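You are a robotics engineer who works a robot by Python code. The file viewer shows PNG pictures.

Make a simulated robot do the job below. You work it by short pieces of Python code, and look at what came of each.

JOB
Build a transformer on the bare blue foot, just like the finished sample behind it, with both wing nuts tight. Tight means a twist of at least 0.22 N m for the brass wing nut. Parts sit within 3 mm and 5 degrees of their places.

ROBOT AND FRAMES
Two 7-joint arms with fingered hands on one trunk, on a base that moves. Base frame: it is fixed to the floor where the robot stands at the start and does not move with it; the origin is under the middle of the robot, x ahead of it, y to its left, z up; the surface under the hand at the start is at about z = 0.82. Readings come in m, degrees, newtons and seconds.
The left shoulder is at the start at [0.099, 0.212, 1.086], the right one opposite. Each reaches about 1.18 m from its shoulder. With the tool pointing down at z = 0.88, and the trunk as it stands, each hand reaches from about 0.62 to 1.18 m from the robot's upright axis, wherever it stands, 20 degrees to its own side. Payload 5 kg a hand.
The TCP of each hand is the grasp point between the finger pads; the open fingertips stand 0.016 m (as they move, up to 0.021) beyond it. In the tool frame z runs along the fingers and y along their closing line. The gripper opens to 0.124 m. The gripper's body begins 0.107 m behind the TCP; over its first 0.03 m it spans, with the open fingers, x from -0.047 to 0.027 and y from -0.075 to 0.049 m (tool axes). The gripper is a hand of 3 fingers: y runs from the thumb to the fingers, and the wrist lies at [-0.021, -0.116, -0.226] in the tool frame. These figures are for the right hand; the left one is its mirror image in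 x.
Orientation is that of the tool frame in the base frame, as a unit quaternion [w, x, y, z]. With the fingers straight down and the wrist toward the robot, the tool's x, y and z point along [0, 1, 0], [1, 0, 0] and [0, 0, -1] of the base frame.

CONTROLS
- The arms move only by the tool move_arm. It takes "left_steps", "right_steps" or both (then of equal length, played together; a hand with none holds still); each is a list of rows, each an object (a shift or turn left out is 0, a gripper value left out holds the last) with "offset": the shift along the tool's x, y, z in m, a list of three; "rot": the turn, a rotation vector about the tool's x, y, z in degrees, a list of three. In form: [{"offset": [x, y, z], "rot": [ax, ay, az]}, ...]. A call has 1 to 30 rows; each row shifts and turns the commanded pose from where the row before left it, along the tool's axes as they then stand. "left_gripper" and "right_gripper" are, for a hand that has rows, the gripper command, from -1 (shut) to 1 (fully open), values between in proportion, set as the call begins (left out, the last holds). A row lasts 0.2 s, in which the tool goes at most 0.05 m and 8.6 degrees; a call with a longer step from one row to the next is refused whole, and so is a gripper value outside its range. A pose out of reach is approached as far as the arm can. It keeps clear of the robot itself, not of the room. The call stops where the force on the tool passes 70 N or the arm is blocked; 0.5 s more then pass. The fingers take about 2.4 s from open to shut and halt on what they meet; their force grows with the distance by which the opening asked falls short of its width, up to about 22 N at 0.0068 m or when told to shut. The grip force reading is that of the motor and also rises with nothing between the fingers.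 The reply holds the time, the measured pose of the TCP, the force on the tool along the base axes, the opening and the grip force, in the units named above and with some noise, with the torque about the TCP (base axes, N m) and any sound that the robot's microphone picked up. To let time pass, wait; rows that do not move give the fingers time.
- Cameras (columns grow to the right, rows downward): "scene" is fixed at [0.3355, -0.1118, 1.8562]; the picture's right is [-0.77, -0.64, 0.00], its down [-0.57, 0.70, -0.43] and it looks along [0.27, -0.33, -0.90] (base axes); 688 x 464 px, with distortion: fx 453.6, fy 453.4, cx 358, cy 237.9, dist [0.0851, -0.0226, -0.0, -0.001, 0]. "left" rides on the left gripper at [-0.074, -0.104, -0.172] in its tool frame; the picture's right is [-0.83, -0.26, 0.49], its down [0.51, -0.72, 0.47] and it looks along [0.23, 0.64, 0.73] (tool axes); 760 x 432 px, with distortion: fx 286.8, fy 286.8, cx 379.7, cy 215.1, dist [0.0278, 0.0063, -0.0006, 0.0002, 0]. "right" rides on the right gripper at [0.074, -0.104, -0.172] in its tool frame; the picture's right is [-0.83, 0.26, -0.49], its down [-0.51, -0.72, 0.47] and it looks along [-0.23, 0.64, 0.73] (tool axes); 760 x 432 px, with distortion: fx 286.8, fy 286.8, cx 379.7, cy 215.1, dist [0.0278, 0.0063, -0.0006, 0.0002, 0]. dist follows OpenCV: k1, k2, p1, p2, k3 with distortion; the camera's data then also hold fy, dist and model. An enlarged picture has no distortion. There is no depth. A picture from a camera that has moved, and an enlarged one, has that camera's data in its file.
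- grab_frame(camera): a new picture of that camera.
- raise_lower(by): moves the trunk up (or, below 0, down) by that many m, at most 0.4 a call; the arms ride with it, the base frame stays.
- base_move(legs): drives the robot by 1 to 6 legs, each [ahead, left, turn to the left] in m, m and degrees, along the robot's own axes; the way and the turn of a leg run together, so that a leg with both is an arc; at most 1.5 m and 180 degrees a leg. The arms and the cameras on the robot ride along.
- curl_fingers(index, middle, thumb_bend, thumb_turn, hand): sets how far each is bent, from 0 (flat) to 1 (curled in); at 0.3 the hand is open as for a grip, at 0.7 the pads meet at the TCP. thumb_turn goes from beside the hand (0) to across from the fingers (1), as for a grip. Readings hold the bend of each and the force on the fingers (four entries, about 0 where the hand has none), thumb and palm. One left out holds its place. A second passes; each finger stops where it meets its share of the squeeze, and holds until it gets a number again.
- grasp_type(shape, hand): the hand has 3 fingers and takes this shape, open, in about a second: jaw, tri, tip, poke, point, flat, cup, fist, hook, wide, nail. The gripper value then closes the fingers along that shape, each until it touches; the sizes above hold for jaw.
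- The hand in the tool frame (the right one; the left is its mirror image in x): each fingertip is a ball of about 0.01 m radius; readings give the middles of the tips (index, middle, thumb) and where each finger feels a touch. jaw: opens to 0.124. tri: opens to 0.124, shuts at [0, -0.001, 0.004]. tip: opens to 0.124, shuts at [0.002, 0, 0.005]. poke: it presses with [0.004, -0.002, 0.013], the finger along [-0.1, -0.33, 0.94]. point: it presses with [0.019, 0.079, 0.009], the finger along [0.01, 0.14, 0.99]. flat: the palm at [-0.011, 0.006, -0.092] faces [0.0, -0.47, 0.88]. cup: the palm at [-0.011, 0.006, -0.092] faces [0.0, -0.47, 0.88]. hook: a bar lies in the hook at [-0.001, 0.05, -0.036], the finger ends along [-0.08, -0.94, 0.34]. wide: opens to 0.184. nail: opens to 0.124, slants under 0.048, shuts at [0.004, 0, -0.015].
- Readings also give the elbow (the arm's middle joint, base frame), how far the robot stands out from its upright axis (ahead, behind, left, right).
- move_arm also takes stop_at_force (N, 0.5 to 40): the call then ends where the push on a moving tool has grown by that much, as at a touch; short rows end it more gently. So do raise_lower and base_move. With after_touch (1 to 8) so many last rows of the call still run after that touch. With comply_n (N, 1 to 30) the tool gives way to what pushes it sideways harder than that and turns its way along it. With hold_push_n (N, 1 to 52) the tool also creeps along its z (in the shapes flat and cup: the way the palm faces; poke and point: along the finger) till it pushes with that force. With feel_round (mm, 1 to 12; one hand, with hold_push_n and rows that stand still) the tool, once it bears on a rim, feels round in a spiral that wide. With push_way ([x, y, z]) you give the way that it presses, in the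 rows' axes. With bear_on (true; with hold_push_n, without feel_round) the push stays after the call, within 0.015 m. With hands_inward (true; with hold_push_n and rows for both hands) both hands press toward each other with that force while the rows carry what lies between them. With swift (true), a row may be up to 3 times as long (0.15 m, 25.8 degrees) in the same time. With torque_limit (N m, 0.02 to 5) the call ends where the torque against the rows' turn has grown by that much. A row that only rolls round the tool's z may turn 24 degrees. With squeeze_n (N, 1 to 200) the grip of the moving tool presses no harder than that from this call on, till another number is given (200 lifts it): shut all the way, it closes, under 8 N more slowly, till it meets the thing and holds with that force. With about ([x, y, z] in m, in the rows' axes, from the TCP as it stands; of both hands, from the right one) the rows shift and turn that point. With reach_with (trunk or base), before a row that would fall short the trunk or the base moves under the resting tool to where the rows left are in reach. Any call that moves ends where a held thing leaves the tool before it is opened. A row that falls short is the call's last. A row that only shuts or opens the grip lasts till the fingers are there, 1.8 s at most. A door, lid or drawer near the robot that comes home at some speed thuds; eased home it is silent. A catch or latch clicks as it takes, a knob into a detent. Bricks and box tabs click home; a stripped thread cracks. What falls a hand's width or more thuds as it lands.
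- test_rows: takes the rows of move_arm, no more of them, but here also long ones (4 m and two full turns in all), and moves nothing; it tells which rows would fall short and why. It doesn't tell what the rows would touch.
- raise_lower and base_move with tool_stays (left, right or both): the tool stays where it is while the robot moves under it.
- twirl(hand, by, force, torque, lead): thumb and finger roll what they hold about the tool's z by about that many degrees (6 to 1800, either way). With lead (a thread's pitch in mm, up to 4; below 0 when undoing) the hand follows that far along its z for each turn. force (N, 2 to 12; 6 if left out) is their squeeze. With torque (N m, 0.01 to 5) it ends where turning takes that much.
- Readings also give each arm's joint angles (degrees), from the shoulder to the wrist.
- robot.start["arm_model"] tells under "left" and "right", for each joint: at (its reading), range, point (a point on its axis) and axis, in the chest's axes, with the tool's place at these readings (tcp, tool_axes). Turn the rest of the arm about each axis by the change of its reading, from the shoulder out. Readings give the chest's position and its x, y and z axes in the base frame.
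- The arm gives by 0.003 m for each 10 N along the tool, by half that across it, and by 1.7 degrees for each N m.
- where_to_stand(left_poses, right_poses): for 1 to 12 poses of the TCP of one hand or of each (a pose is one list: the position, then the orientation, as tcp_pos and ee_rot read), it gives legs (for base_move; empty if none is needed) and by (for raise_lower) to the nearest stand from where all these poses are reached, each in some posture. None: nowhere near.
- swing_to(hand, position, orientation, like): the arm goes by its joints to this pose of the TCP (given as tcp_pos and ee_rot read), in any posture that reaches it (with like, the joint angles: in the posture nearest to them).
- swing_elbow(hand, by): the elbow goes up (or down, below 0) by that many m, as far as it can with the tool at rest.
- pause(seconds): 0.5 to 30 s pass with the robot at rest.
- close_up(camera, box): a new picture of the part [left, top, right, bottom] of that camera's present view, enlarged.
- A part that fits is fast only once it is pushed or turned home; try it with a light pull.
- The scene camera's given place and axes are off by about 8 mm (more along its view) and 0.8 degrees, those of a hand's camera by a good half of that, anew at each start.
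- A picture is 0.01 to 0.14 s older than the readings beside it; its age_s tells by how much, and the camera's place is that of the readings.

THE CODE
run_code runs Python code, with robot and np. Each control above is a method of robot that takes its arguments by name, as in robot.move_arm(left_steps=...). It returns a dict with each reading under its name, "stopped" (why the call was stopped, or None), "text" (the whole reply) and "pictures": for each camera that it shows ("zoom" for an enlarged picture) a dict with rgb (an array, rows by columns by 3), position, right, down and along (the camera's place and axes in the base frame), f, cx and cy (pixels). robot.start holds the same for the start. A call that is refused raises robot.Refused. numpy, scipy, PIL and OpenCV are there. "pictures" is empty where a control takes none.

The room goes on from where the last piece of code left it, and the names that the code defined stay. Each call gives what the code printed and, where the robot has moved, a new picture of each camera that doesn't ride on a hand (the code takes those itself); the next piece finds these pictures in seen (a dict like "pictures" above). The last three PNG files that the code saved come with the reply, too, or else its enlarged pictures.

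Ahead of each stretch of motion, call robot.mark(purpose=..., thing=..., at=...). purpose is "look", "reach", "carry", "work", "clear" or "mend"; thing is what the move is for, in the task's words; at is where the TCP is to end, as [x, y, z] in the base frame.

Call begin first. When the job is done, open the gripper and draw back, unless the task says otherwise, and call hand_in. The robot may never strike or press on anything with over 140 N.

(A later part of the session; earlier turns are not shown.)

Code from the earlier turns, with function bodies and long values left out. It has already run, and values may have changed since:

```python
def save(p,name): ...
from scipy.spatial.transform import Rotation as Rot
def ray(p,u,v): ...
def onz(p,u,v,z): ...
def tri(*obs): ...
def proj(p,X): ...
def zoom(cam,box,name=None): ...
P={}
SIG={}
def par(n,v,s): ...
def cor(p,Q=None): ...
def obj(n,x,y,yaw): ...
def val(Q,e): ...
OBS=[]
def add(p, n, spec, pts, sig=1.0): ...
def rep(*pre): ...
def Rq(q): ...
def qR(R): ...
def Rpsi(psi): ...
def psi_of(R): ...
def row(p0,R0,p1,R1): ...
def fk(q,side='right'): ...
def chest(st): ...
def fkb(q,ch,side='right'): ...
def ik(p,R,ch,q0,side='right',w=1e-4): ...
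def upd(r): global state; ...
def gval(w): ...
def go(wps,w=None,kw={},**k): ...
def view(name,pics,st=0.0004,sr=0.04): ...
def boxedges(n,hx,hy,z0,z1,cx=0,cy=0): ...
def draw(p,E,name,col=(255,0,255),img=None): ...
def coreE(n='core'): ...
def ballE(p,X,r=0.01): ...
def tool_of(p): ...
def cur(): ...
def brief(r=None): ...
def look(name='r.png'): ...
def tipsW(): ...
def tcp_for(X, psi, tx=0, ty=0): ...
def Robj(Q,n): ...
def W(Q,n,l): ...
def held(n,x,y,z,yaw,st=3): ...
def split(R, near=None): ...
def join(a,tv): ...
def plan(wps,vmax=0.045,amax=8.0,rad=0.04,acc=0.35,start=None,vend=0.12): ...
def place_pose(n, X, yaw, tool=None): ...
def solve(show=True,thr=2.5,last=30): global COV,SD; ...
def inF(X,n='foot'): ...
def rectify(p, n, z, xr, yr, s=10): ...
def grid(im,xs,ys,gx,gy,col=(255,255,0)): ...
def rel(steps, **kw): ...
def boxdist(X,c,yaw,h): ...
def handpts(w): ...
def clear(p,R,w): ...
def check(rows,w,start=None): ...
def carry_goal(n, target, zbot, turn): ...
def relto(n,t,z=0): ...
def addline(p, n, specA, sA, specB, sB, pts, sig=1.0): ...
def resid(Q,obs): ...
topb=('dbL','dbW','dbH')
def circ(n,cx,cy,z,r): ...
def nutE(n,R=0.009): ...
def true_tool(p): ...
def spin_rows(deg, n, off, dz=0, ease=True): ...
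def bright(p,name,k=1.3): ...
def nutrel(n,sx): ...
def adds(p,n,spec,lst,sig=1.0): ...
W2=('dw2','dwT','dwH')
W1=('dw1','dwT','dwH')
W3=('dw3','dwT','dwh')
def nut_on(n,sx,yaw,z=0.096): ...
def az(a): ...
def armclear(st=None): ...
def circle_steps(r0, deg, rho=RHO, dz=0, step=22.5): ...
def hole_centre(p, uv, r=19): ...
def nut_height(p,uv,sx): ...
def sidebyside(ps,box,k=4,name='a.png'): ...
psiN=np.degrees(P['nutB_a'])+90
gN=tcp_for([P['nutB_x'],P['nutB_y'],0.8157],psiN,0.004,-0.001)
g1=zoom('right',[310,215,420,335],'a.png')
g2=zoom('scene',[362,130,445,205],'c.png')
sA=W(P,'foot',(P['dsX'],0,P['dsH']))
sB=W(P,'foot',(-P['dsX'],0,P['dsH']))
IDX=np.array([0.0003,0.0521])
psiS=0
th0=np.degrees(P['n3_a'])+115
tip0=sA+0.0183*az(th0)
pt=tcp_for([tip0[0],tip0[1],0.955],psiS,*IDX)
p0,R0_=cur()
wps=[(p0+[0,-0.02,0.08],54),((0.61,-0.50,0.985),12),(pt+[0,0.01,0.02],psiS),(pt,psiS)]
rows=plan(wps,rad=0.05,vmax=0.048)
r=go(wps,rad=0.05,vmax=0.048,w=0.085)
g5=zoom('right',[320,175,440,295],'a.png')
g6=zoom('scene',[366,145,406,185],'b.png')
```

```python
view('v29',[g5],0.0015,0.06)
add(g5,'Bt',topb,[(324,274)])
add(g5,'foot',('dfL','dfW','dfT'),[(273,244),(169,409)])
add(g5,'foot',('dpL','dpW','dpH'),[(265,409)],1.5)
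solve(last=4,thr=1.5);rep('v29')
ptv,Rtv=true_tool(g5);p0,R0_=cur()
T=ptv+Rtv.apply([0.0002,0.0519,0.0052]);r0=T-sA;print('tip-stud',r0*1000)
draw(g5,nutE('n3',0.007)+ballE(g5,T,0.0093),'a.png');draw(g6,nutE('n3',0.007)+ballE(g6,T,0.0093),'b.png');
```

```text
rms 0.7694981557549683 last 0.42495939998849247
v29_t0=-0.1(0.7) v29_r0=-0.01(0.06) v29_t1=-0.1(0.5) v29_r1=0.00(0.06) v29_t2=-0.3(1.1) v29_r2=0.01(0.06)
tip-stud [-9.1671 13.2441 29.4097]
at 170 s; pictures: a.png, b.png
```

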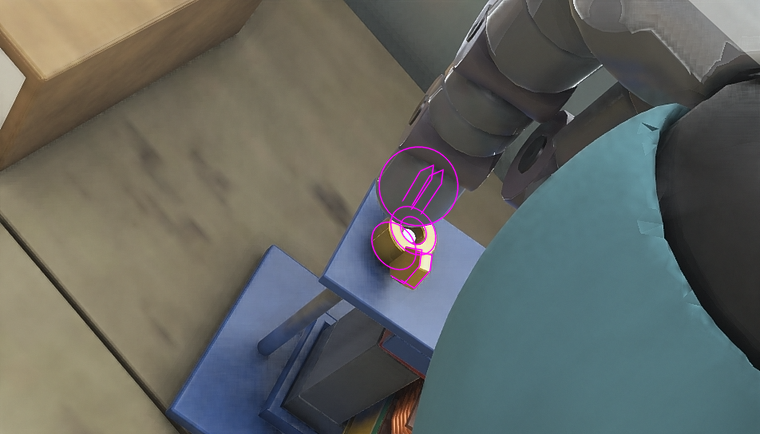

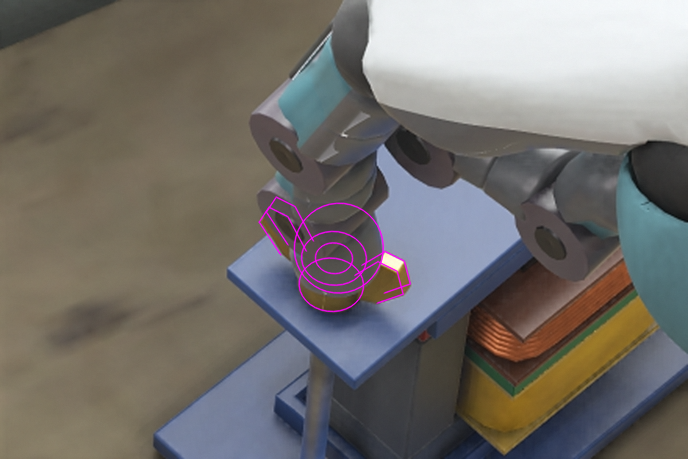

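```python
r1=0.0184*az(np.degrees(np.arctan2(r0[1],r0[0])));d=r1-np.r_[r0[:2],0]
st,rend=circle_steps(r1,-335,0.0184,0.0004,step=20)
r=rel([(d[0],d[1],-0.004)]+[(0,0,-0.0045)]*4+st,stop_at_force=6.5);print(rend)
g7=zoom('right',[300,175,440,315],'a.png')
g8=zoom('scene',[366,145,406,185],'b.png')
g9=zoom('scene',[362,130,445,205],'c.png')
```

```text
t 172.2 stop stopped in row 10 (right hand): the force on the tool changed by as much as was asked; the commanded pose now lies on the row's line, as far along as the tool got p [ 0.6229 -0.6629  0.9321] (read [ 0.6226 -0.6637  0.9328] ) psi 0.79 z [-0.0021 -0.0015 -1.    ] 
  F [0.0, -1.2, 0.4] M [0.0, 0.0, 0.01] w 0.0847 gf 0.0 ff [0.0, 0.1, 0.0, 0.1, 0.0, 0.0] tips [[-0.0013, 0.0524, 0.0042], [-0.0121, -0.0038, -0.057], [-0.0006, -0.0535, 0.0041]]
   | right joints allow a turn about the tool's z of: [160.0, -170.0]
   | stopped in row 10 (right hand): the force on the tool changed by as much as was asked; the commanded pose now lies on the row's line, as far along as the tool got
[-0.0031  0.0181  0.    ]
at 172 s; pictures: scene, a.png, b.png, c.png
```

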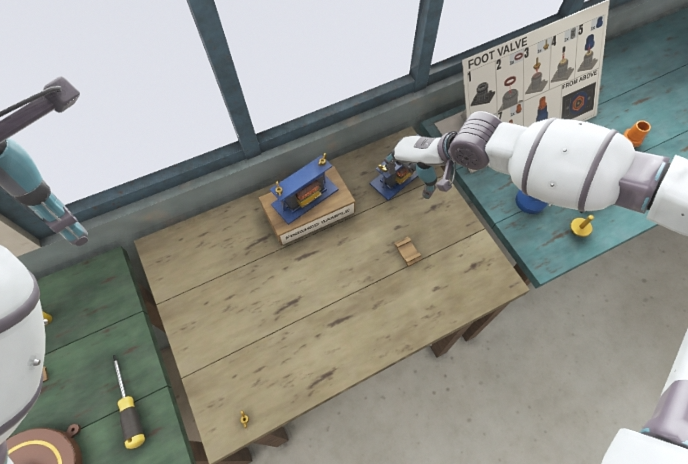

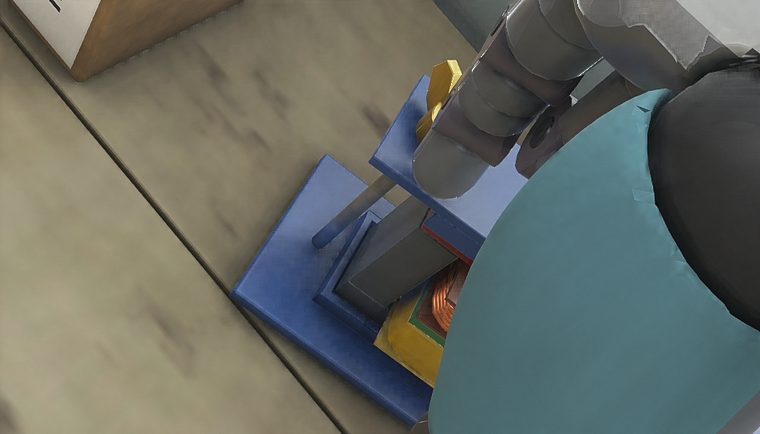

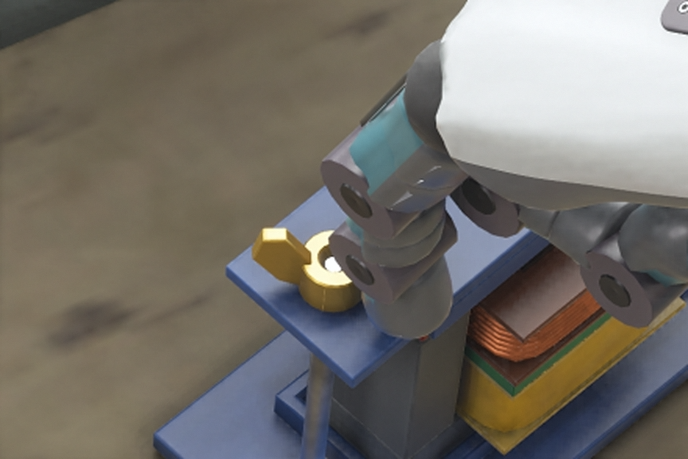

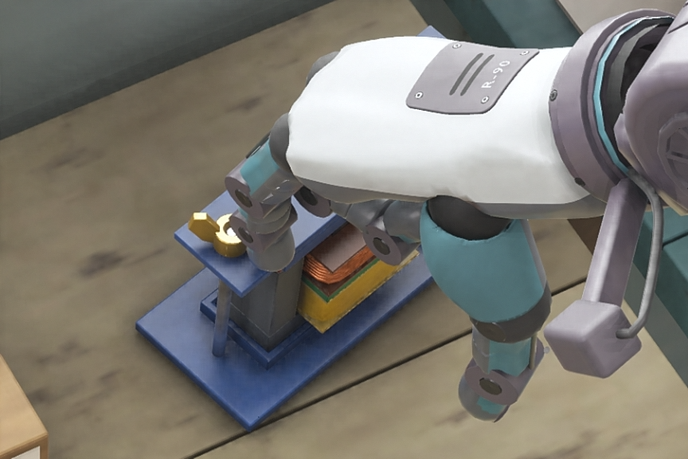

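```python
view('v30',[g7],0.0015,0.06)
add(g7,'foot',('dfL','dfW','dfT'),[(327,154),(233,290)])
add(g7,'foot',('dpL','dpW','dpH'),[(368,210),(318,293)],1.5)
nut_on('n4',1,55,0.0908)
adds(g8,'n4',W2,[((1,1),(259,240)),((1,-1),(264,228))],2)
adds(g8,'n4',W1,[((1,1),(285,240)),((1,-1),(287,228))],2)
solve(last=8,thr=1.5);rep('v30');nutrel('n4',1)
ptv,Rtv=true_tool(g7);p0,R0_=cur()
T=ptv+Rtv.apply([0.0,0.0521,0.005]);r0=T-sA;print('tip-stud',r0*1000)
draw(g7,nutE('n4',0.007)+ballE(g7,T,0.0093),'a.png');draw(g8,nutE('n4',0.007)+ballE(g8,T,0.0093),'b.png');
```

```text
rms 0.7690205622719797 last 0.7028319675647242
 off scene n4 ('dw2', 'dwT', 'dwH') [259. 240.] [ 1.7557 -0.4172]
v30_t0=-0.6(0.8) v30_r0=-0.01(0.06) v30_t1=-1.1(0.5) v30_r1=0.01(0.06) v30_t2=-0.1(1.1) v30_r2=0.01(0.06)
bottom-stud [-0.034  -0.0191 -8.932 ] top-stud [-0.0032  0.0241  0.9513] axis [0.0031 0.0044 1.    ] yaw 34.920487140185045
tip-stud [-19.3443   1.1433   8.9399]
at 172 s; pictures: a.png, b.png
```

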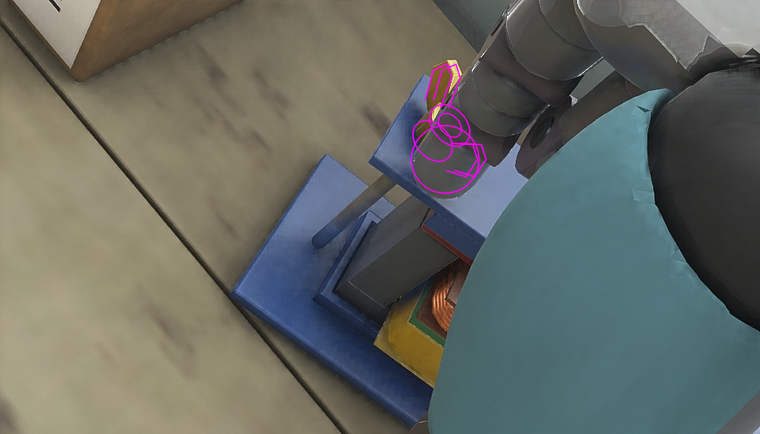

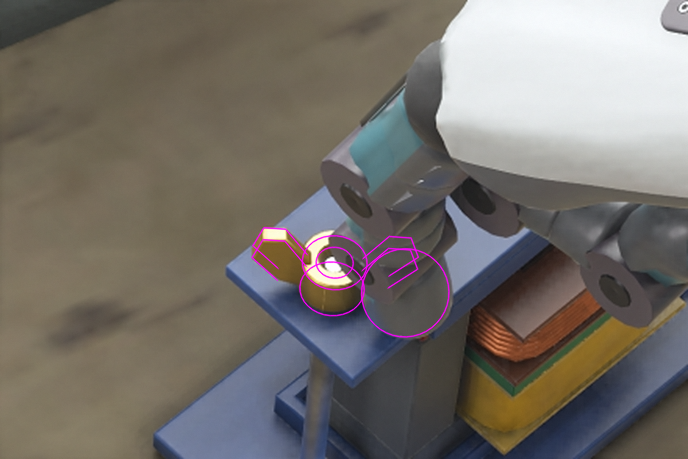

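```python
OBS[:]=[o for o in OBS if o['n']!='n4']
st,rend=circle_steps(np.r_[r0[:2],0],-285,0.0185,-0.0005,step=12)
r=rel(st,stop_at_force=9);print(rend)
g10=zoom('right',[300,175,440,315],'a.png')
g11=zoom('scene',[366,145,406,185],'b.png')
g12=zoom('scene',[362,130,445,205],'c.png')
```

```text
t 177.5 stop None p [ 0.6402 -0.6465  0.932 ] (read [ 0.6411 -0.6468  0.9325] ) psi 0.82 z [-0.0012 -0.0032 -1.    ] 
  F [2.8, 1.1, 0.1] M [0.02, -0.02, 0.02] w 0.0854 gf 0.1 ff [2.2, 0.0, 0.1, 0.0, 0.0, 0.0] tips [[0.0001, 0.0519, 0.0052], [-0.0121, -0.0038, -0.057], [-0.0006, -0.0535, 0.0041]]
   | right_touch: [[-0.004, 0.0462, 0.0047], -, -]
   | right joints allow a turn about the tool's z of: [160.0, -170.0]
[-0.0037  0.0181  0.    ]
at 178 s; pictures: scene, a.png, b.png, c.png
```

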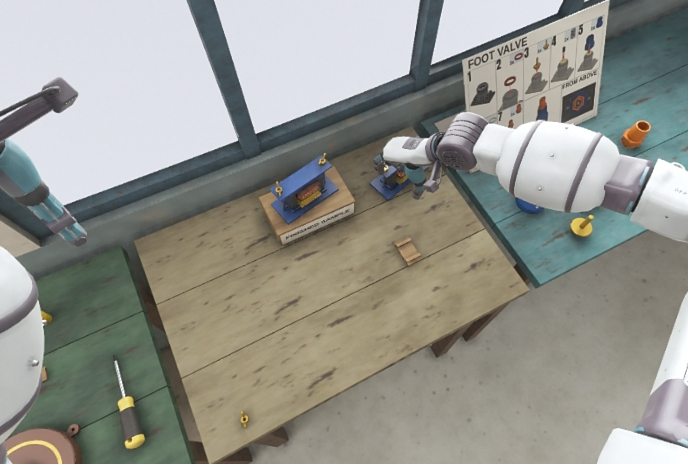

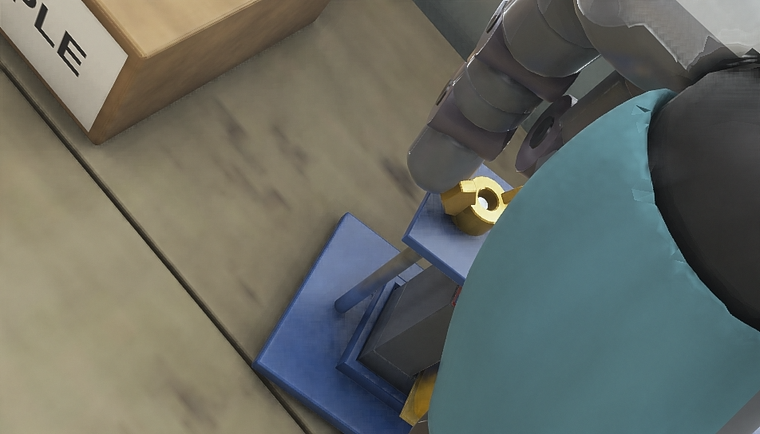

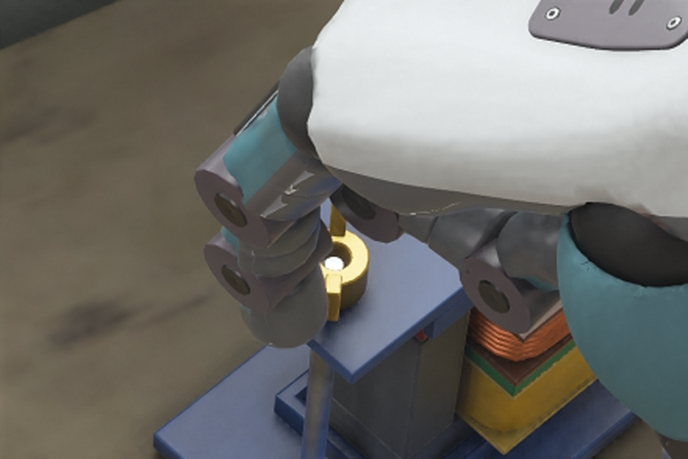

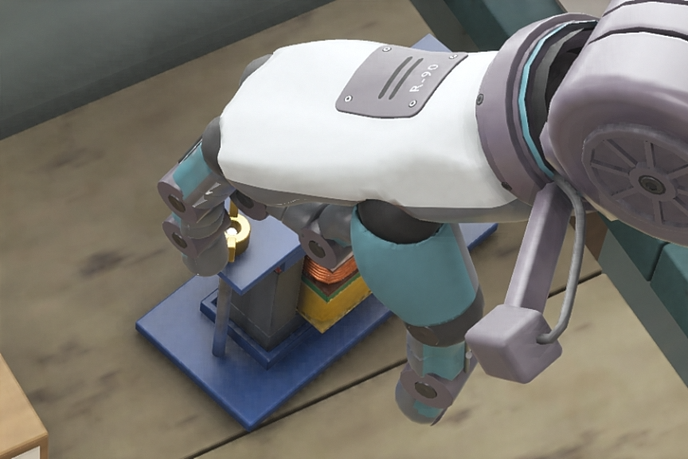

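```python
psiN=np.degrees(P['nutB_a'])+90;gN=tcp_for([P['nutB_x'],P['nutB_y'],0.8157],psiN,0.004,-0.001);print(gN,psiN)
p0,R0_=cur()
robot.mark(purpose='clear',thing='first wing nut',at=list(p0+[0,0,0.035]))
r=rel([(0.002,0.001,0.006),(0.001,0,0.018),(0,0,0.014)])
wps=[((0.615,-0.52,0.985),15),(gN+[0.005,-0.05,0.09],psiN-5),(gN+[0,0,0.012],psiN)]
rows=plan(wps,rad=0.05,vmax=0.048);print(len(rows),check(rows,0.085))
robot.mark(purpose='reach',thing='second wing nut',at=list(gN))
r=go(wps,rad=0.05,vmax=0.048,w=0.03)
h1=zoom('right',[320,200,420,320]);draw(h1,nutE('nutB',0.007)+sum([ballE(h1,x) for x in tipsW()],[]),'b.png');save(h1,'a.png')
h2=zoom('scene',[362,130,445,205]);draw(h2,boxedges('Bs',P['dbL'],P['dbW'],P['dbH']-P['dbT'],P['dbH']),'c.png');
```

```text
[ 0.5682 -0.034   0.8157] 58.66153892440363
t 178.6 stop None p [ 0.6428 -0.6441  0.9701] (read [ 0.6421 -0.6451  0.9708] ) psi 0.74 z [-0.0001 -0.0021 -1.    ] 
  F [-0.5, 0.0, -0.1] M [-0.02, 0.02, -0.03] w 0.0848 gf 0.1 ff [0.0, 0.0, 0.0, 0.1, 0.0, 0.0] tips [[-0.0002, 0.0507, 0.0053], [-0.0121, -0.0038, -0.057], [-0.0006, -0.0535, 0.0041]]
   | right joints allow a turn about the tool's z of: [160.0, -170.0]
17 {'box': 0.083, 'smp': 0.05, 'wall': 0.198, 'poster': 0.243}
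17 rows
t 183.1 stop None p [ 0.5685 -0.0347  0.8272] (read [ 0.5667 -0.0361  0.8284] ) psi 58.39 z [ 0.0003 -0.0003 -1.    ] 
  F [0.3, -0.2, 1.2] M [-0.04, -0.05, -0.03] w 0.0313 gf 0.2 ff [0.0, 0.0, 0.1, 0.0, 0.1, 0.0] tips [[0.0043, 0.0252, -0.0151], [-0.0121, -0.0038, -0.057], [0.0023, -0.0255, -0.0174]]
   | right joints allow a turn about the tool's z of: [90.0, -200.0]
at 183 s; pictures: scene, b.png, a.png, c.png
```

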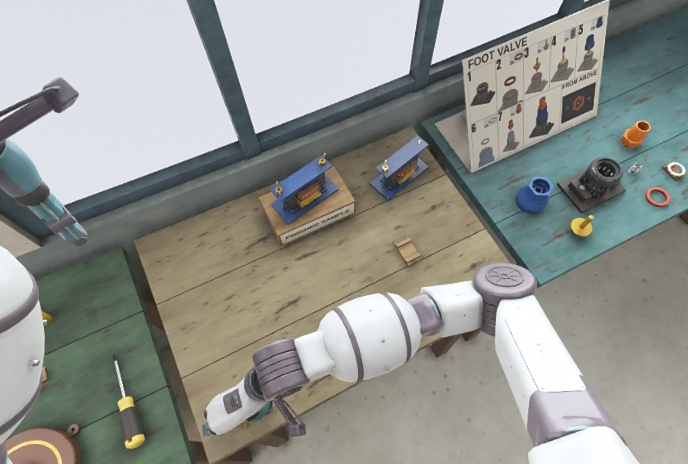

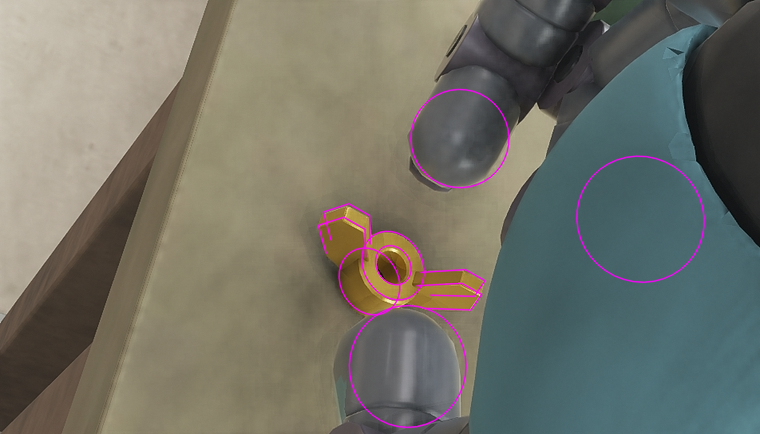

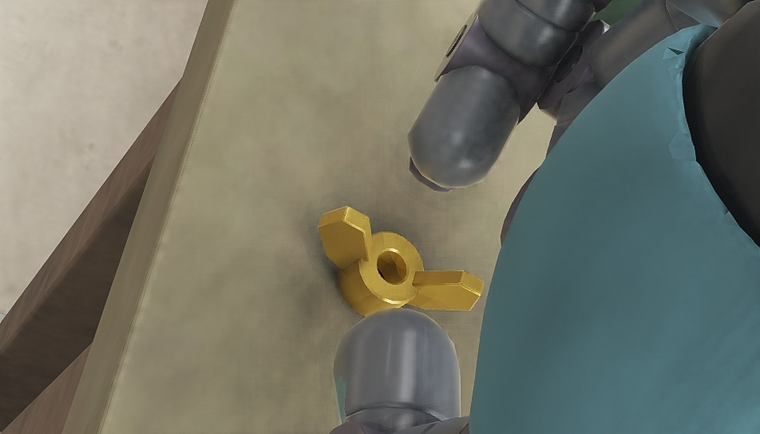

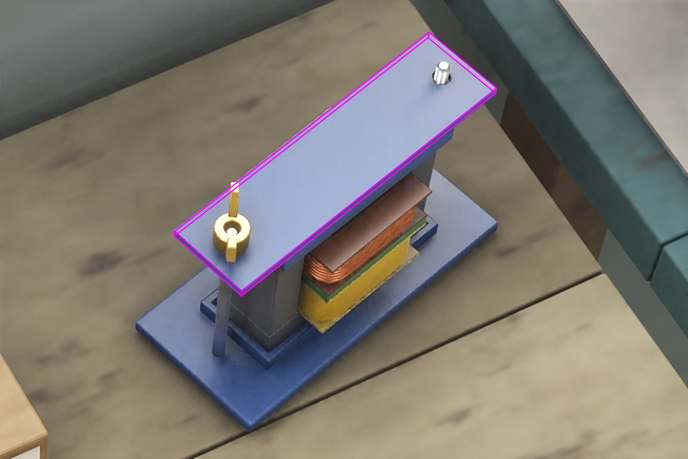

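```python
r=rel([(-0.0003,0.0002,-0.004),(0,0,-0.004),(0,0,-0.003),(0,0,-0.002),(0,0,-0.002)],stop_at_force=2.5)
r=upd(robot.move_arm(right_steps=[{}]*5,right_gripper=-1,squeeze_n=6,hold_push_n=3));brief(r)
h3=zoom('right',[320,195,430,315],'a.png')
```

```text
t 184.9 stop stopped in row 5 (right hand): the force on the tool changed by as much as was asked; the commanded pose now lies on the row's line, as far along as the tool got p [ 0.5687 -0.0338  0.8151] (read [ 0.5687 -0.0351  0.8154] ) psi 58.47 z [ 0.0011  0.0023 -1.    ] 
  F [0.3, 0.2, 2.6] M [0.04, 0.0, 0.02] w 0.0306 gf 0.1 ff [2.3, 0.1, 0.0, 0.1, 0.0, 0.0] tips [[0.0043, 0.0252, -0.0151], [-0.0121, -0.0038, -0.057], [0.0023, -0.0255, -0.0174]]
   | right_touch: [[0.009, 0.0194, -0.0064], -, -]
   | right joints allow a turn about the tool's z of: [90.0, -200.0]
   | stopped in row 5 (right hand): the force on the tool changed by as much as was asked; the commanded pose now lies on the row's line, as far along as the tool got
t 187.1 stop None p [ 0.5679 -0.034   0.8144] (read [ 0.5683 -0.0356  0.8148] ) psi 58.41 z [ 0.0002 -0.     -1.    ] 
  F [0.4, -0.3, 2.9] M [0.02, 0.01, -0.05] w 0.0096 gf 6.1 ff [6.3, 0.0, 0.1, 0.0, 4.9, 0.1] tips [[0.0065, 0.013, -0.0156], [-0.0125, -0.0053, -0.0675], [0.0036, -0.0181, -0.0169]]
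   | right_mean force: [0.58, 0.08, 1.94]
   | right_touch: [[0.0055, 0.0063, -0.0116], -, [0.0039, -0.0093, -0.0148]]
   | right joints allow a turn about the tool's z of: [90.0, -200.0]
at 187 s; pictures: scene, a.png
```

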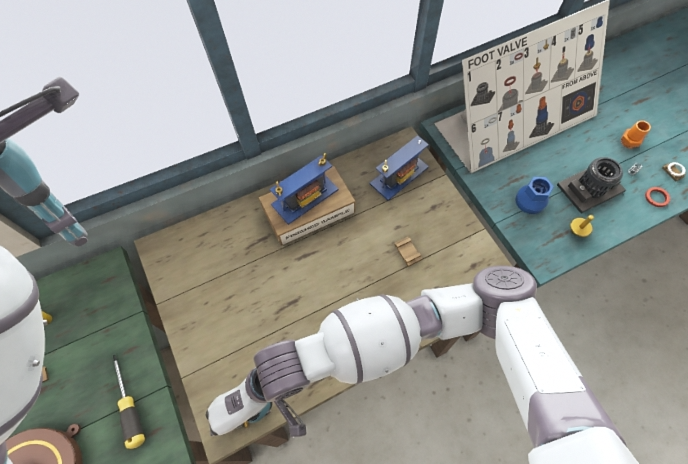

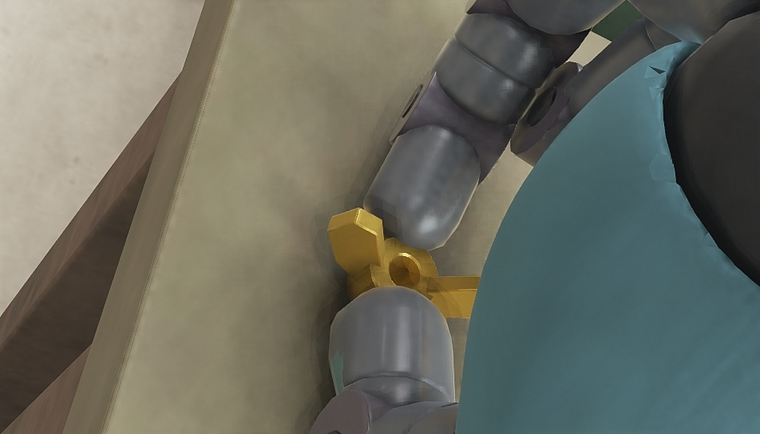

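```python
NO=np.array([0.0037,-0.003]);psi0=38
p0,R0_=cur()
pt=tcp_for([sB[0],sB[1],sB[2]+0.006-0.0045],psi0,*NO);print(pt)
wps=[(p0+[0,0,0.06],58),((0.60,-0.45,0.965),45),(pt+[-0.025,0.03,0.04],psi0),(pt+[0,0,0.02],psi0),(pt,psi0)]
rows=plan(wps,rad=0.04,vmax=0.045,acc=0.1);print(len(rows),check(rows,0.03))
sp=spin_rows(135,11,NO);print(check(sp,0.03,start=(pt,Rpsi(psi0))))
robot.mark(purpose='carry',thing='second wing nut',at=list(pt-[0,0,0.008]))
rows=plan(wps,rad=0.04,vmax=0.045,acc=0.12);print(len(rows),[round(float(np.linalg.norm(q['offset'])),3) for q in rows])
```

```text
[ 0.6822 -0.7883  0.9195]
28 {'box': 0.081, 'smp': 0.066, 'wall': 0.117, 'poster': 0.041}
{'box': 0.177, 'smp': 0.121, 'wall': 0.107, 'poster': 0.048}
27 [0.005, 0.01, 0.016, 0.02, 0.026, 0.031, 0.036, 0.042, 0.043, 0.043, 0.043, 0.043, 0.043, 0.043, 0.043, 0.043, 0.043, 0.043, 0.043, 0.042, 0.036, 0.031, 0.026, 0.021, 0.015, 0.01, 0.005]
at 187 s; pictures: none, as the robot has not moved
```

```python
r=go(wps,rad=0.04,vmax=0.045,acc=0.12);armclear();print(r['right_joint angles'])
h4=zoom('right',[335,245,405,290]);bright(h4,'a.png')
h5=zoom('scene',[407,128,431,154]);bright(h5,'b.png',1.15)
h6=zoom('right',[240,150,440,345],'c.png')
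```

```text
27 rows
t 192.9 stop None p [ 0.6845 -0.7884  0.9173] (read [ 0.6836 -0.789   0.9172] ) psi 38.28 z [-0.004  -0.0039 -1.    ] 
  F [-0.1, -1.1, -0.1] M [0.02, -0.02, 0.0] w 0.0088 gf 5.9 ff [4.6, 0.0, 0.1, 0.0, 4.4, 0.1] tips [[0.0065, 0.013, -0.0156], [-0.0122, -0.0035, -0.071], [0.0029, -0.0172, -0.0161]]
   | right_touch: [[0.0048, 0.0056, -0.0133], -, [0.004, -0.0082, -0.0128]]
   | right joints allow a turn about the tool's z of: [200.0, -20.0]
elbow [ 0.2309 -0.6435  1.1647] wrist [ 0.6062 -0.8778  1.1424] arm axis to poster 0.11429697601402677 fk tcp [ 0.683  -0.7899  0.9164]
[70.3, 67.0, -36.6, 46.6, 104.4, -74.8, -71.0]
at 193 s; pictures: scene, a.png, b.png, c.png
```

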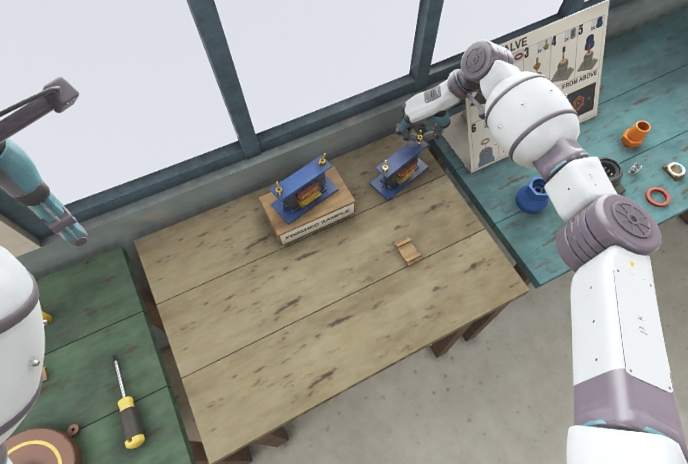

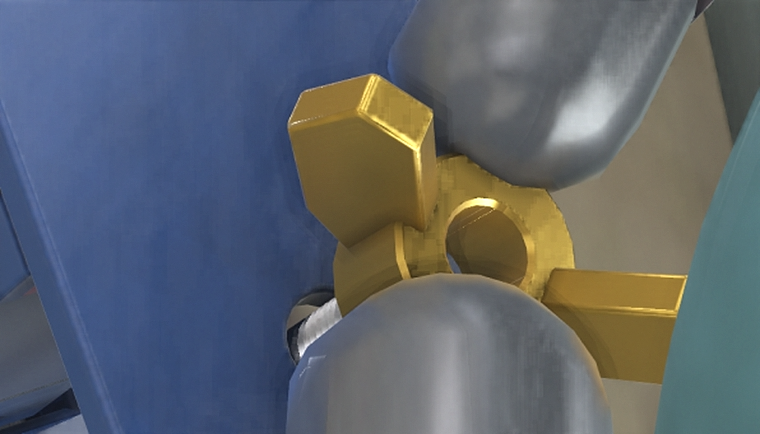

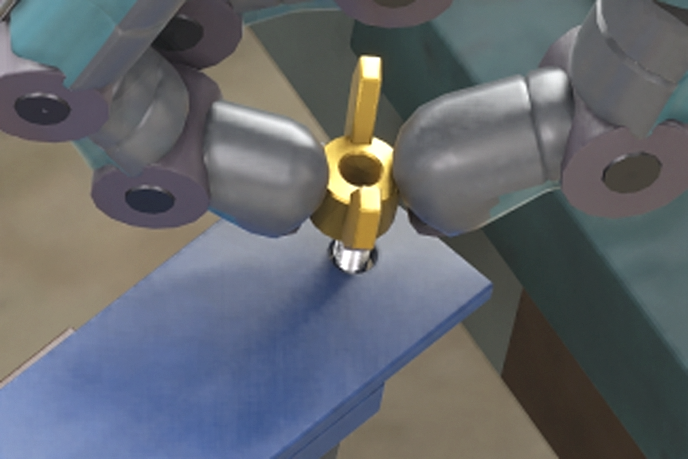

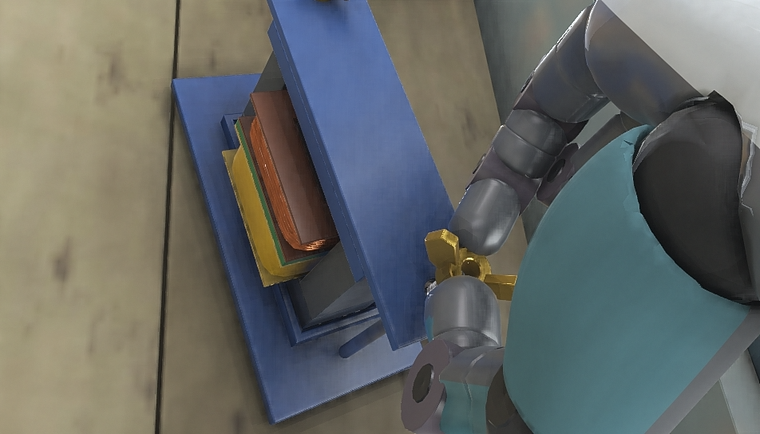

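```python
h7=zoom('right',[280,270,370,365],'a.png')
view('v31',[h4,h6,h7],0.0015,0.06)
obj('Bf',P['Bs_x'],P['Bs_y'],82.4);par('Bf_z',P['Bs_z'],0.0005);SIG['Bf_x']=SIG['Bf_y']=0.001;par('Bf_r0',0,0.005);par('Bf_r1',0,0.005)
add(h6,'foot',('dfL','dfW','dfT'),[(174,79),(274,419)])
add(h6,'foot',('dpL','dpW','dpH'),[(226,114),(297,340)],1.5)
add(h6,'Bf',topb,[(398,347)])
add(h5,'Bf',topb,[(492,286)],2)
add(h5,'Bf',('dsX',0,'dbH'),[(354,258)],2.5)
add(h2,'Bf',topb,[(175,233),(429,33),(497,88),(241,292)])
held('hm',sB[0]+0.002,sB[1],0.9225,38+90,8)
add(h4,'hm',(0,0,'dnH'),[(491,248)],2)
adds(h4,'hm',W2,[((1,1),(362,112)),((1,-1),(375,72))],3)
adds(h4,'hm',W1,[((1,-1),(433,110)),((1,1),(418,148))],3)
adds(h4,'hm',W3,[((1,-1),(302,92)),((1,1),(288,126))],4)
add(h5,'hm',(0,0,'dnH'),[(360,169)],1.5)
adds(h5,'hm',W2,[((-1,-1),(361,56)),((-1,1),(381,57))],2.5)
adds(h5,'hm',W3,[((1,-1),(353,249)),((1,1),(374,250))],2.5)
solve(last=24,thr=2);rep('v31','Bf');nutrel('hm',-1)
E=nutE('hm',0.007)+circ('foot',-P['dsX'],0,P['dsH'],0.003)+circ('foot',-P['dsX'],0,0.091,0.003)
draw(h4,E,'b.png');draw(h5,E,'c.png')
ptv,Rtv=true_tool(h4);print('in tool',Rtv.inv().apply(W(P,'hm',(0,0,0))-ptv),Rtv.inv().apply(Robj(P,'hm')[:,2]))
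```

```text
rms 0.7642353810311746 last 0.5548970366113851
v31_t0=-1.7(0.5) v31_r0=-0.02(0.06) v31_t1=-1.1(0.5) v31_r1=0.02(0.06) v31_t2=1.1(0.6) v31_r2=0.02(0.06)
Bf_x=685.2(0.3) Bf_y=-725.6(0.4) Bf_a=82.31(0.17) Bf_z=79.8(0.4) Bf_r0=-0.19(0.21) Bf_r1=0.02(0.27)
bottom-stud [ 1.8972 -0.3445  2.5564] top-stud [ 1.6004 -0.7421 12.4219] axis [-0.03   -0.0403  0.9987] yaw 126.13087171003056
in tool [ 0.0036 -0.0013 -0.0024] [-0.0136 -0.0545 -0.9984]
at 193 s; pictures: a.png, b.png, c.png
```

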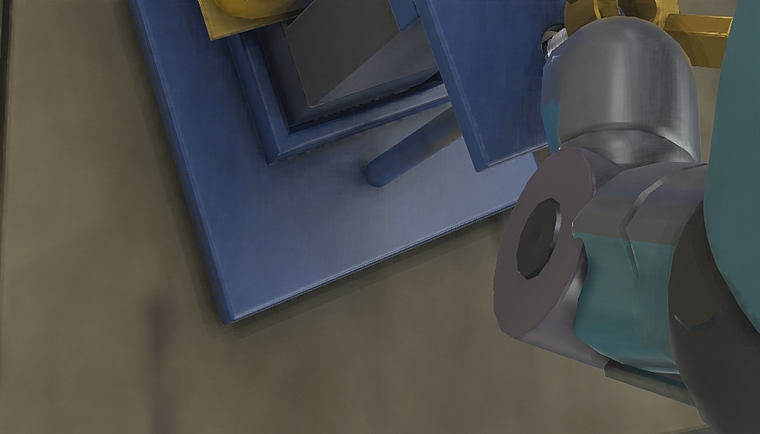

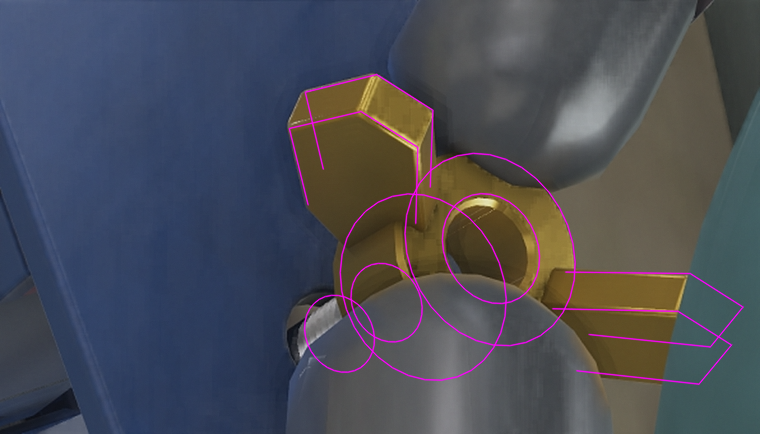

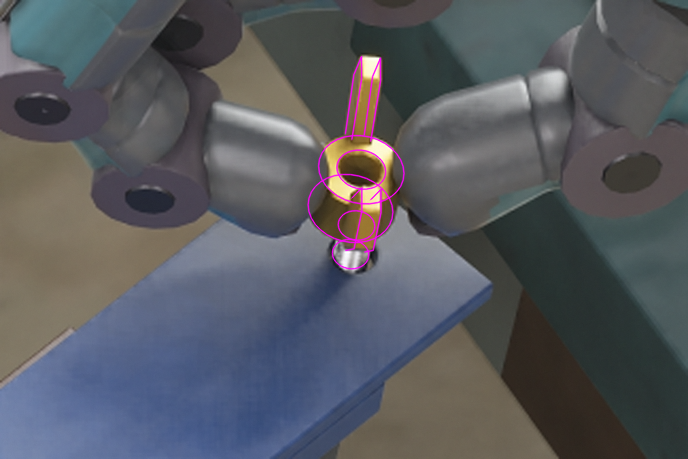

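```python
r=rel([(-0.0012,0.0003,0,-0.8,0.6,0),(-0.0006,0.0001,-0.0005,-0.6,0.4,0),(0,0,-0.0012),(0,0,-0.0012),(0,0,-0.0012),(0,0,-0.0012),(0,0,-0.0012),(0,0,-0.0012)],stop_at_force=2.5)
h8=zoom('right',[335,245,405,290]);bright(h8,'a.png')
h9=zoom('scene',[407,128,431,154]);bright(h9,'b.png',1.15)
h10=zoom('right',[240,150,440,345],'c.png')
```

```text
t 194.7 stop stopped in row 6 (right hand): the force on the tool changed by as much as was asked; the commanded pose now lies on the row's line, as far along as the tool got p [ 0.6828 -0.7885  0.9144] (read [ 0.681  -0.7894  0.9155] ) psi 38.32 z [-0.0183 -0.0216 -0.9996] 
  F [-0.3, -0.9, 0.7] M [0.01, 0.0, -0.01] w 0.0087 gf 5.6 ff [3.9, 0.1, 0.0, 0.1, 4.7, 0.1] tips [[0.0059, 0.0124, -0.0156], [-0.0122, -0.0035, -0.071], [0.0029, -0.0172, -0.0161]]
   | right_touch: [[0.0032, 0.0049, -0.0094], -, [0.0022, -0.0094, -0.0106]]
   | right joints allow a turn about the tool's z of: [210.0, -20.0]
   | stopped in row 6 (right hand): the force on the tool changed by as much as was asked; the commanded pose now lies on the row's line, as far along as the tool got
at 195 s; pictures: scene, a.png, b.png, c.png
```

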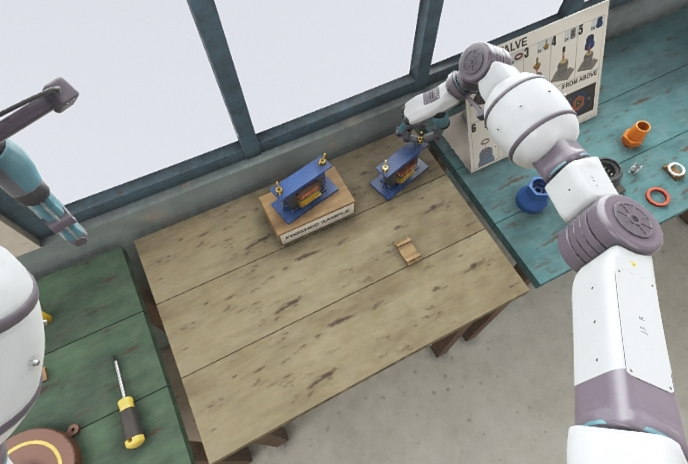

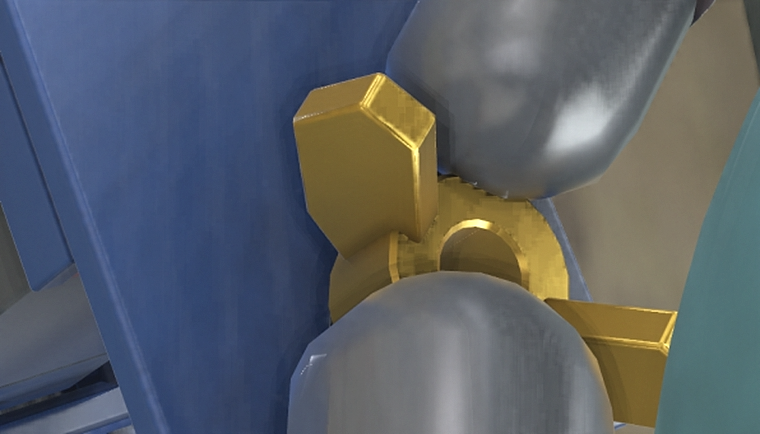

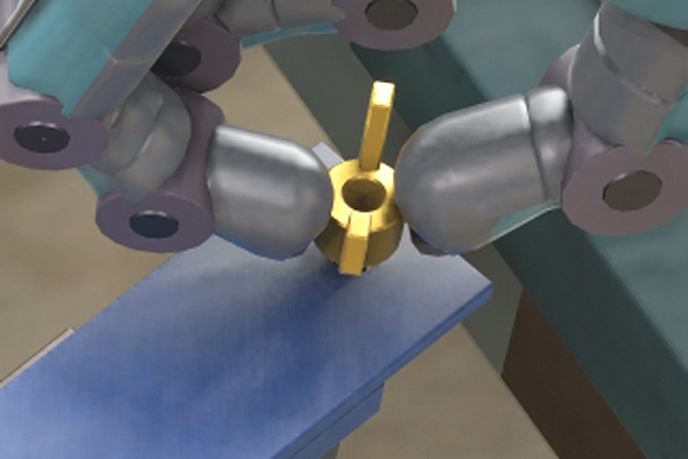

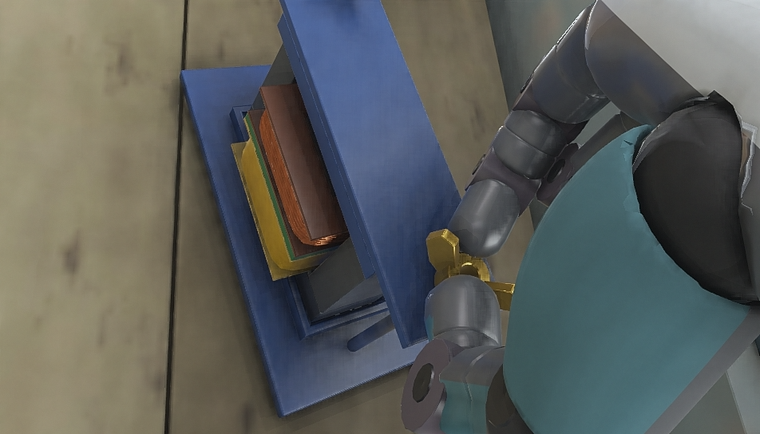

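```python
view('v32',[h8,h10],0.0015,0.06)
add(h10,'foot',('dfL','dfW','dfT'),[(183,71),(283,413)])
add(h10,'foot',('dpL','dpW','dpH'),[(236,106),(307,333)],1.5)
add(h10,'Bf',topb,[(408,345)])
held('hm2',sB[0],sB[1],0.917,120,8)
add(h8,'hm2',(0,0,'dnH'),[(484,270)],3)
adds(h8,'hm2',W2,[((1,1),(363,108)),((1,-1),(383,72))],3)
adds(h8,'hm2',W1,[((1,-1),(435,116)),((1,1),(415,151)),((-1,-1),(676,312)),((-1,1),(665,349))],3)
adds(h8,'hm2',W3,[((1,-1),(311,90)),((1,1),(293,121))],4)
add(h9,'hm2',(0,0,'dnH'),[(364,193)],1.5)
adds(h9,'hm2',W2,[((-1,-1),(374,82)),((-1,1),(394,83))],2.5)
adds(h9,'hm2',W3,[((1,-1),(339,273)),((1,1),(361,275))],2.5)
solve(last=24,thr=2);rep('v32');nutrel('hm2',-1)
E=nutE('hm2',0.007)+circ('foot',-P['dsX'],0,P['dsH'],0.003)+circ('foot',-P['dsX'],0,0.091,0.003)
draw(h8,E,'b.png');draw(h9,E,'c.png')
ptv,Rtv=true_tool(h8);print('in tool',Rtv.inv().apply(W(P,'hm2',(0,0,0))-ptv),Rtv.inv().apply(Robj(P,'hm2')[:,2]))
```

```text
rms 0.7605655276310742 last 0.5326712561368373
v32_t0=-1.9(0.5) v32_r0=-0.01(0.06) v32_t1=0.1(0.4) v32_r1=0.03(0.06) v32_t2=1.3(0.6) v32_r2=0.03(0.06)
bottom-stud [ 0.0746 -0.5773 -2.337 ] top-stud [ 0.0164 -0.5869  7.5007] axis [-0.0059 -0.001   1.    ] yaw 118.28789035650934
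in tool [ 0.0026 -0.002  -0.0002] [-0.0025 -0.0335 -0.9994]
at 195 s; pictures: b.png, c.png
```

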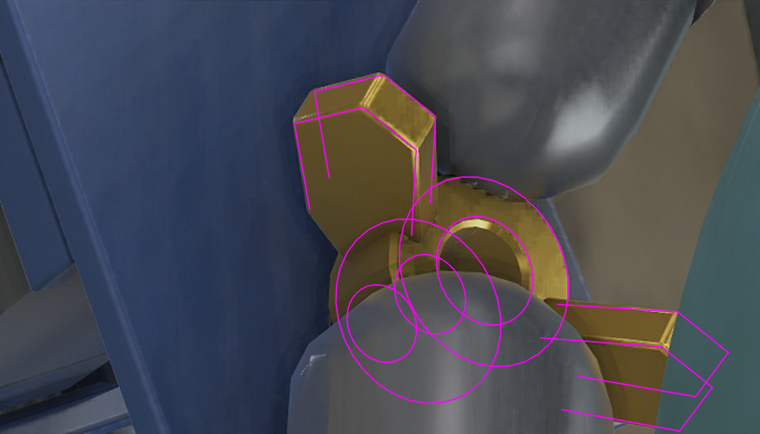

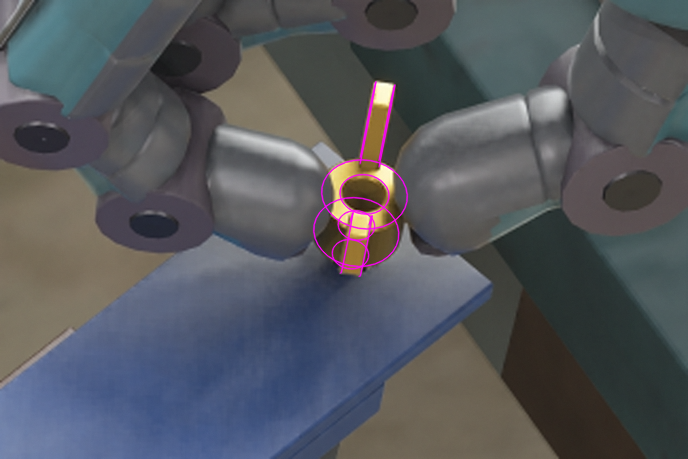

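```python
def spin_base(off,deg,n,dz=0,start=None,level=True):
    # turn about the vertical through the tool point off; deg>0 clockwise from above
    p,R=cur() if start is None else start
    c=p+R.apply([off[0],off[1],off[2] if len(off)>2 else 0]);w=np.ones(n)
    if n>=6: w[0]=w[-1]=0.5
    cum=np.cumsum(w)/w.sum();rows=[];p1,R1=p,R
    for k in cum:
        D=Rot.from_euler('z',-deg*k,degrees=True);p2=c+D.apply(p-c)+[0,0,dz*k];R2=D*R
        rows.append(row(p1,R1,p2,R2));p1,R1=p2,R2
    return rows
off=Rtv.inv().apply(W(P,'hm2',(0,0,0.01))-ptv);print(off)
rows=spin_base(off,95,13,-0.0015)
print(max(np.linalg.norm(q['rot']) for q in rows),robot.test_rows(right_steps=rows)['text'].split('\n')[0],check(rows,0.03))
robot.mark(purpose='work',thing='second wing nut',at=list(cur()[0]))
r=upd(robot.move_arm(right_steps=rows,torque_limit=0.15));brief(r);print(r['right_joint angles'],r['right_elbow'])
i1=zoom('right',[335,245,405,290]);bright(i1,'a.png')
i2=zoom('right',[240,150,440,345],'c.png')
```

```text
[ 0.0025 -0.0023 -0.0102]
7.916666666666673 every row is in reach {'box': 0.172, 'smp': 0.125, 'wall': 0.105, 'poster': 0.045}
t 197.6 stop None p [ 0.6774 -0.7929  0.9165] (read [ 0.676  -0.7918  0.9163] ) psi -56.83 z [-0.0109  0.0183 -0.9998] 
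  F [-2.9, 0.9, 5.1] M [0.03, -0.04, 0.04] w 0.0087 gf 4.8 ff [3.8, 0.0, 0.0, 0.0, 8.6, 0.0] tips [[0.0059, 0.0124, -0.0156], [-0.0133, -0.0042, -0.0672], [0.0007, -0.0163, -0.0178]]
   | right_touch: [[0.0025, 0.005, -0.008], -, [0.0022, -0.0093, -0.0102]]
   | right joints allow a turn about the tool's z of: [110.0, -110.0]
[61.4, 77.2, -44.2, 80.7, 48.5, -65.7, 65.5] [0.1608, -0.6722, 1.1976]
at 198 s; pictures: scene, a.png, c.png
```

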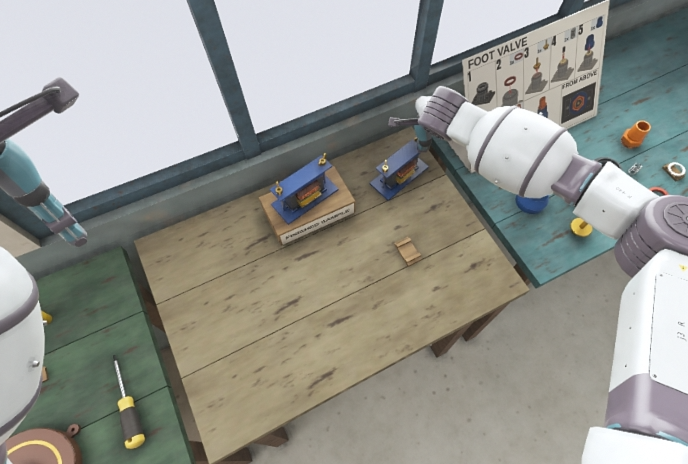

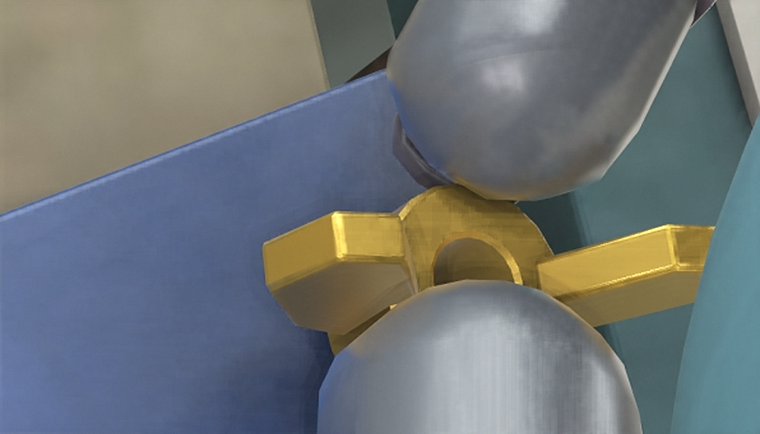

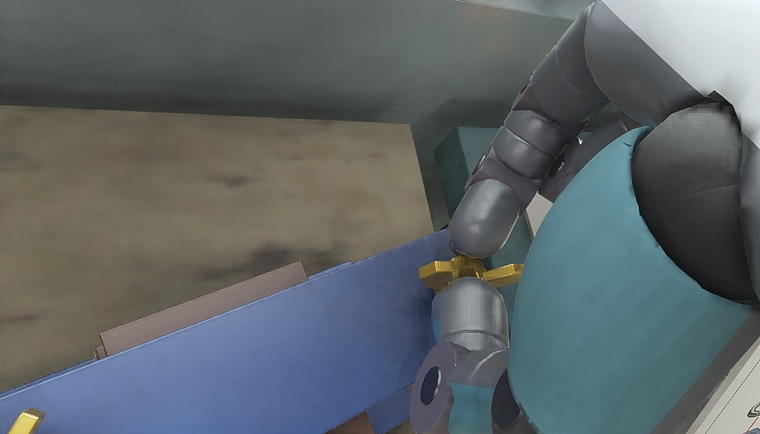

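```python
view('v33',[i1,i2],0.0015,0.06)
nut_on('m1',-1,60,0.0957)
adds(i1,'m1',W2,[((1,1),(339,260)),((1,-1),(335,211))],3)
adds(i1,'m1',W1,[((1,-1),(399,214)),((1,1),(408,261)),((-1,-1),(667,225)),((-1,1),(675,268))],3)
adds(i1,'m1',W3,[((1,-1),(264,245)),((1,1),(269,288))],4)
solve(last=8,thr=2);rep('v33');nutrel('m1',-1)
psiS=3;th0=np.degrees(P['m1_a'])+75
tip0=sB+0.0183*az(th0)
pt=tcp_for([tip0[0],tip0[1],0.956],psiS,*IDX);print(pt,th0)
p0,R0_=cur()
wps=[(p0+[0,0,0.04],-54),(pt+[0,0,0.004],psiS-6),(pt,psiS)]
rows=[{},{}]+plan(wps,rad=0.015,vmax=0.02,amax=8.3,acc=0.4);print(len(rows),check(rows,0.085),robot.test_rows(right_steps=rows)['text'].split('\n')[0])
robot.mark(purpose='reach',thing='second wing nut',at=list(pt-[0,0,0.024]))
r=upd(robot.move_arm(right_steps=rows,right_gripper=gval(0.085)));brief(r)
i3=zoom('right',[290,165,440,315],'a.png')
i4=zoom('scene',[400,122,440,162],'b.png')
```

```text
rms 0.7590986609428096 last 0.5539415892053239
v33_t0=-0.5(0.7) v33_r0=0.00(0.06) v33_t1=0.9(1.2) v33_r1=0.00(0.06) v33_t2=-0.0(1.5) v33_r2=-0.00(0.06)
bottom-stud [ 0.0451 -0.0616 -0.9577] top-stud [-0.0388 -0.2007  8.8941] axis [-0.0085 -0.0141  0.9999] yaw 60.722503073482414
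[ 0.6125 -0.7775  0.956 ] 135.72250307348241
13 {'box': 0.187, 'smp': 0.13, 'wall': 0.104, 'poster': 0.056} every row is in reach
t 202.9 stop None p [ 0.6142 -0.7767  0.9548] (read [ 0.6129 -0.7765  0.9543] ) psi 3.14 z [-0.0063 -0.0037 -1.    ] 
  F [-0.4, -0.5, 0.9] M [0.01, 0.03, 0.01] w 0.0874 gf 0.1 ff [0.1, 0.1, 0.1, 0.1, 0.1, 0.1] tips [[-0.0004, 0.0515, 0.005], [-0.0131, -0.0038, -0.0566], [0.0007, -0.0538, 0.0036]]
   | right joints allow a turn about the tool's z of: [190.0, -140.0]
at 203 s; pictures: scene, a.png, b.png
```

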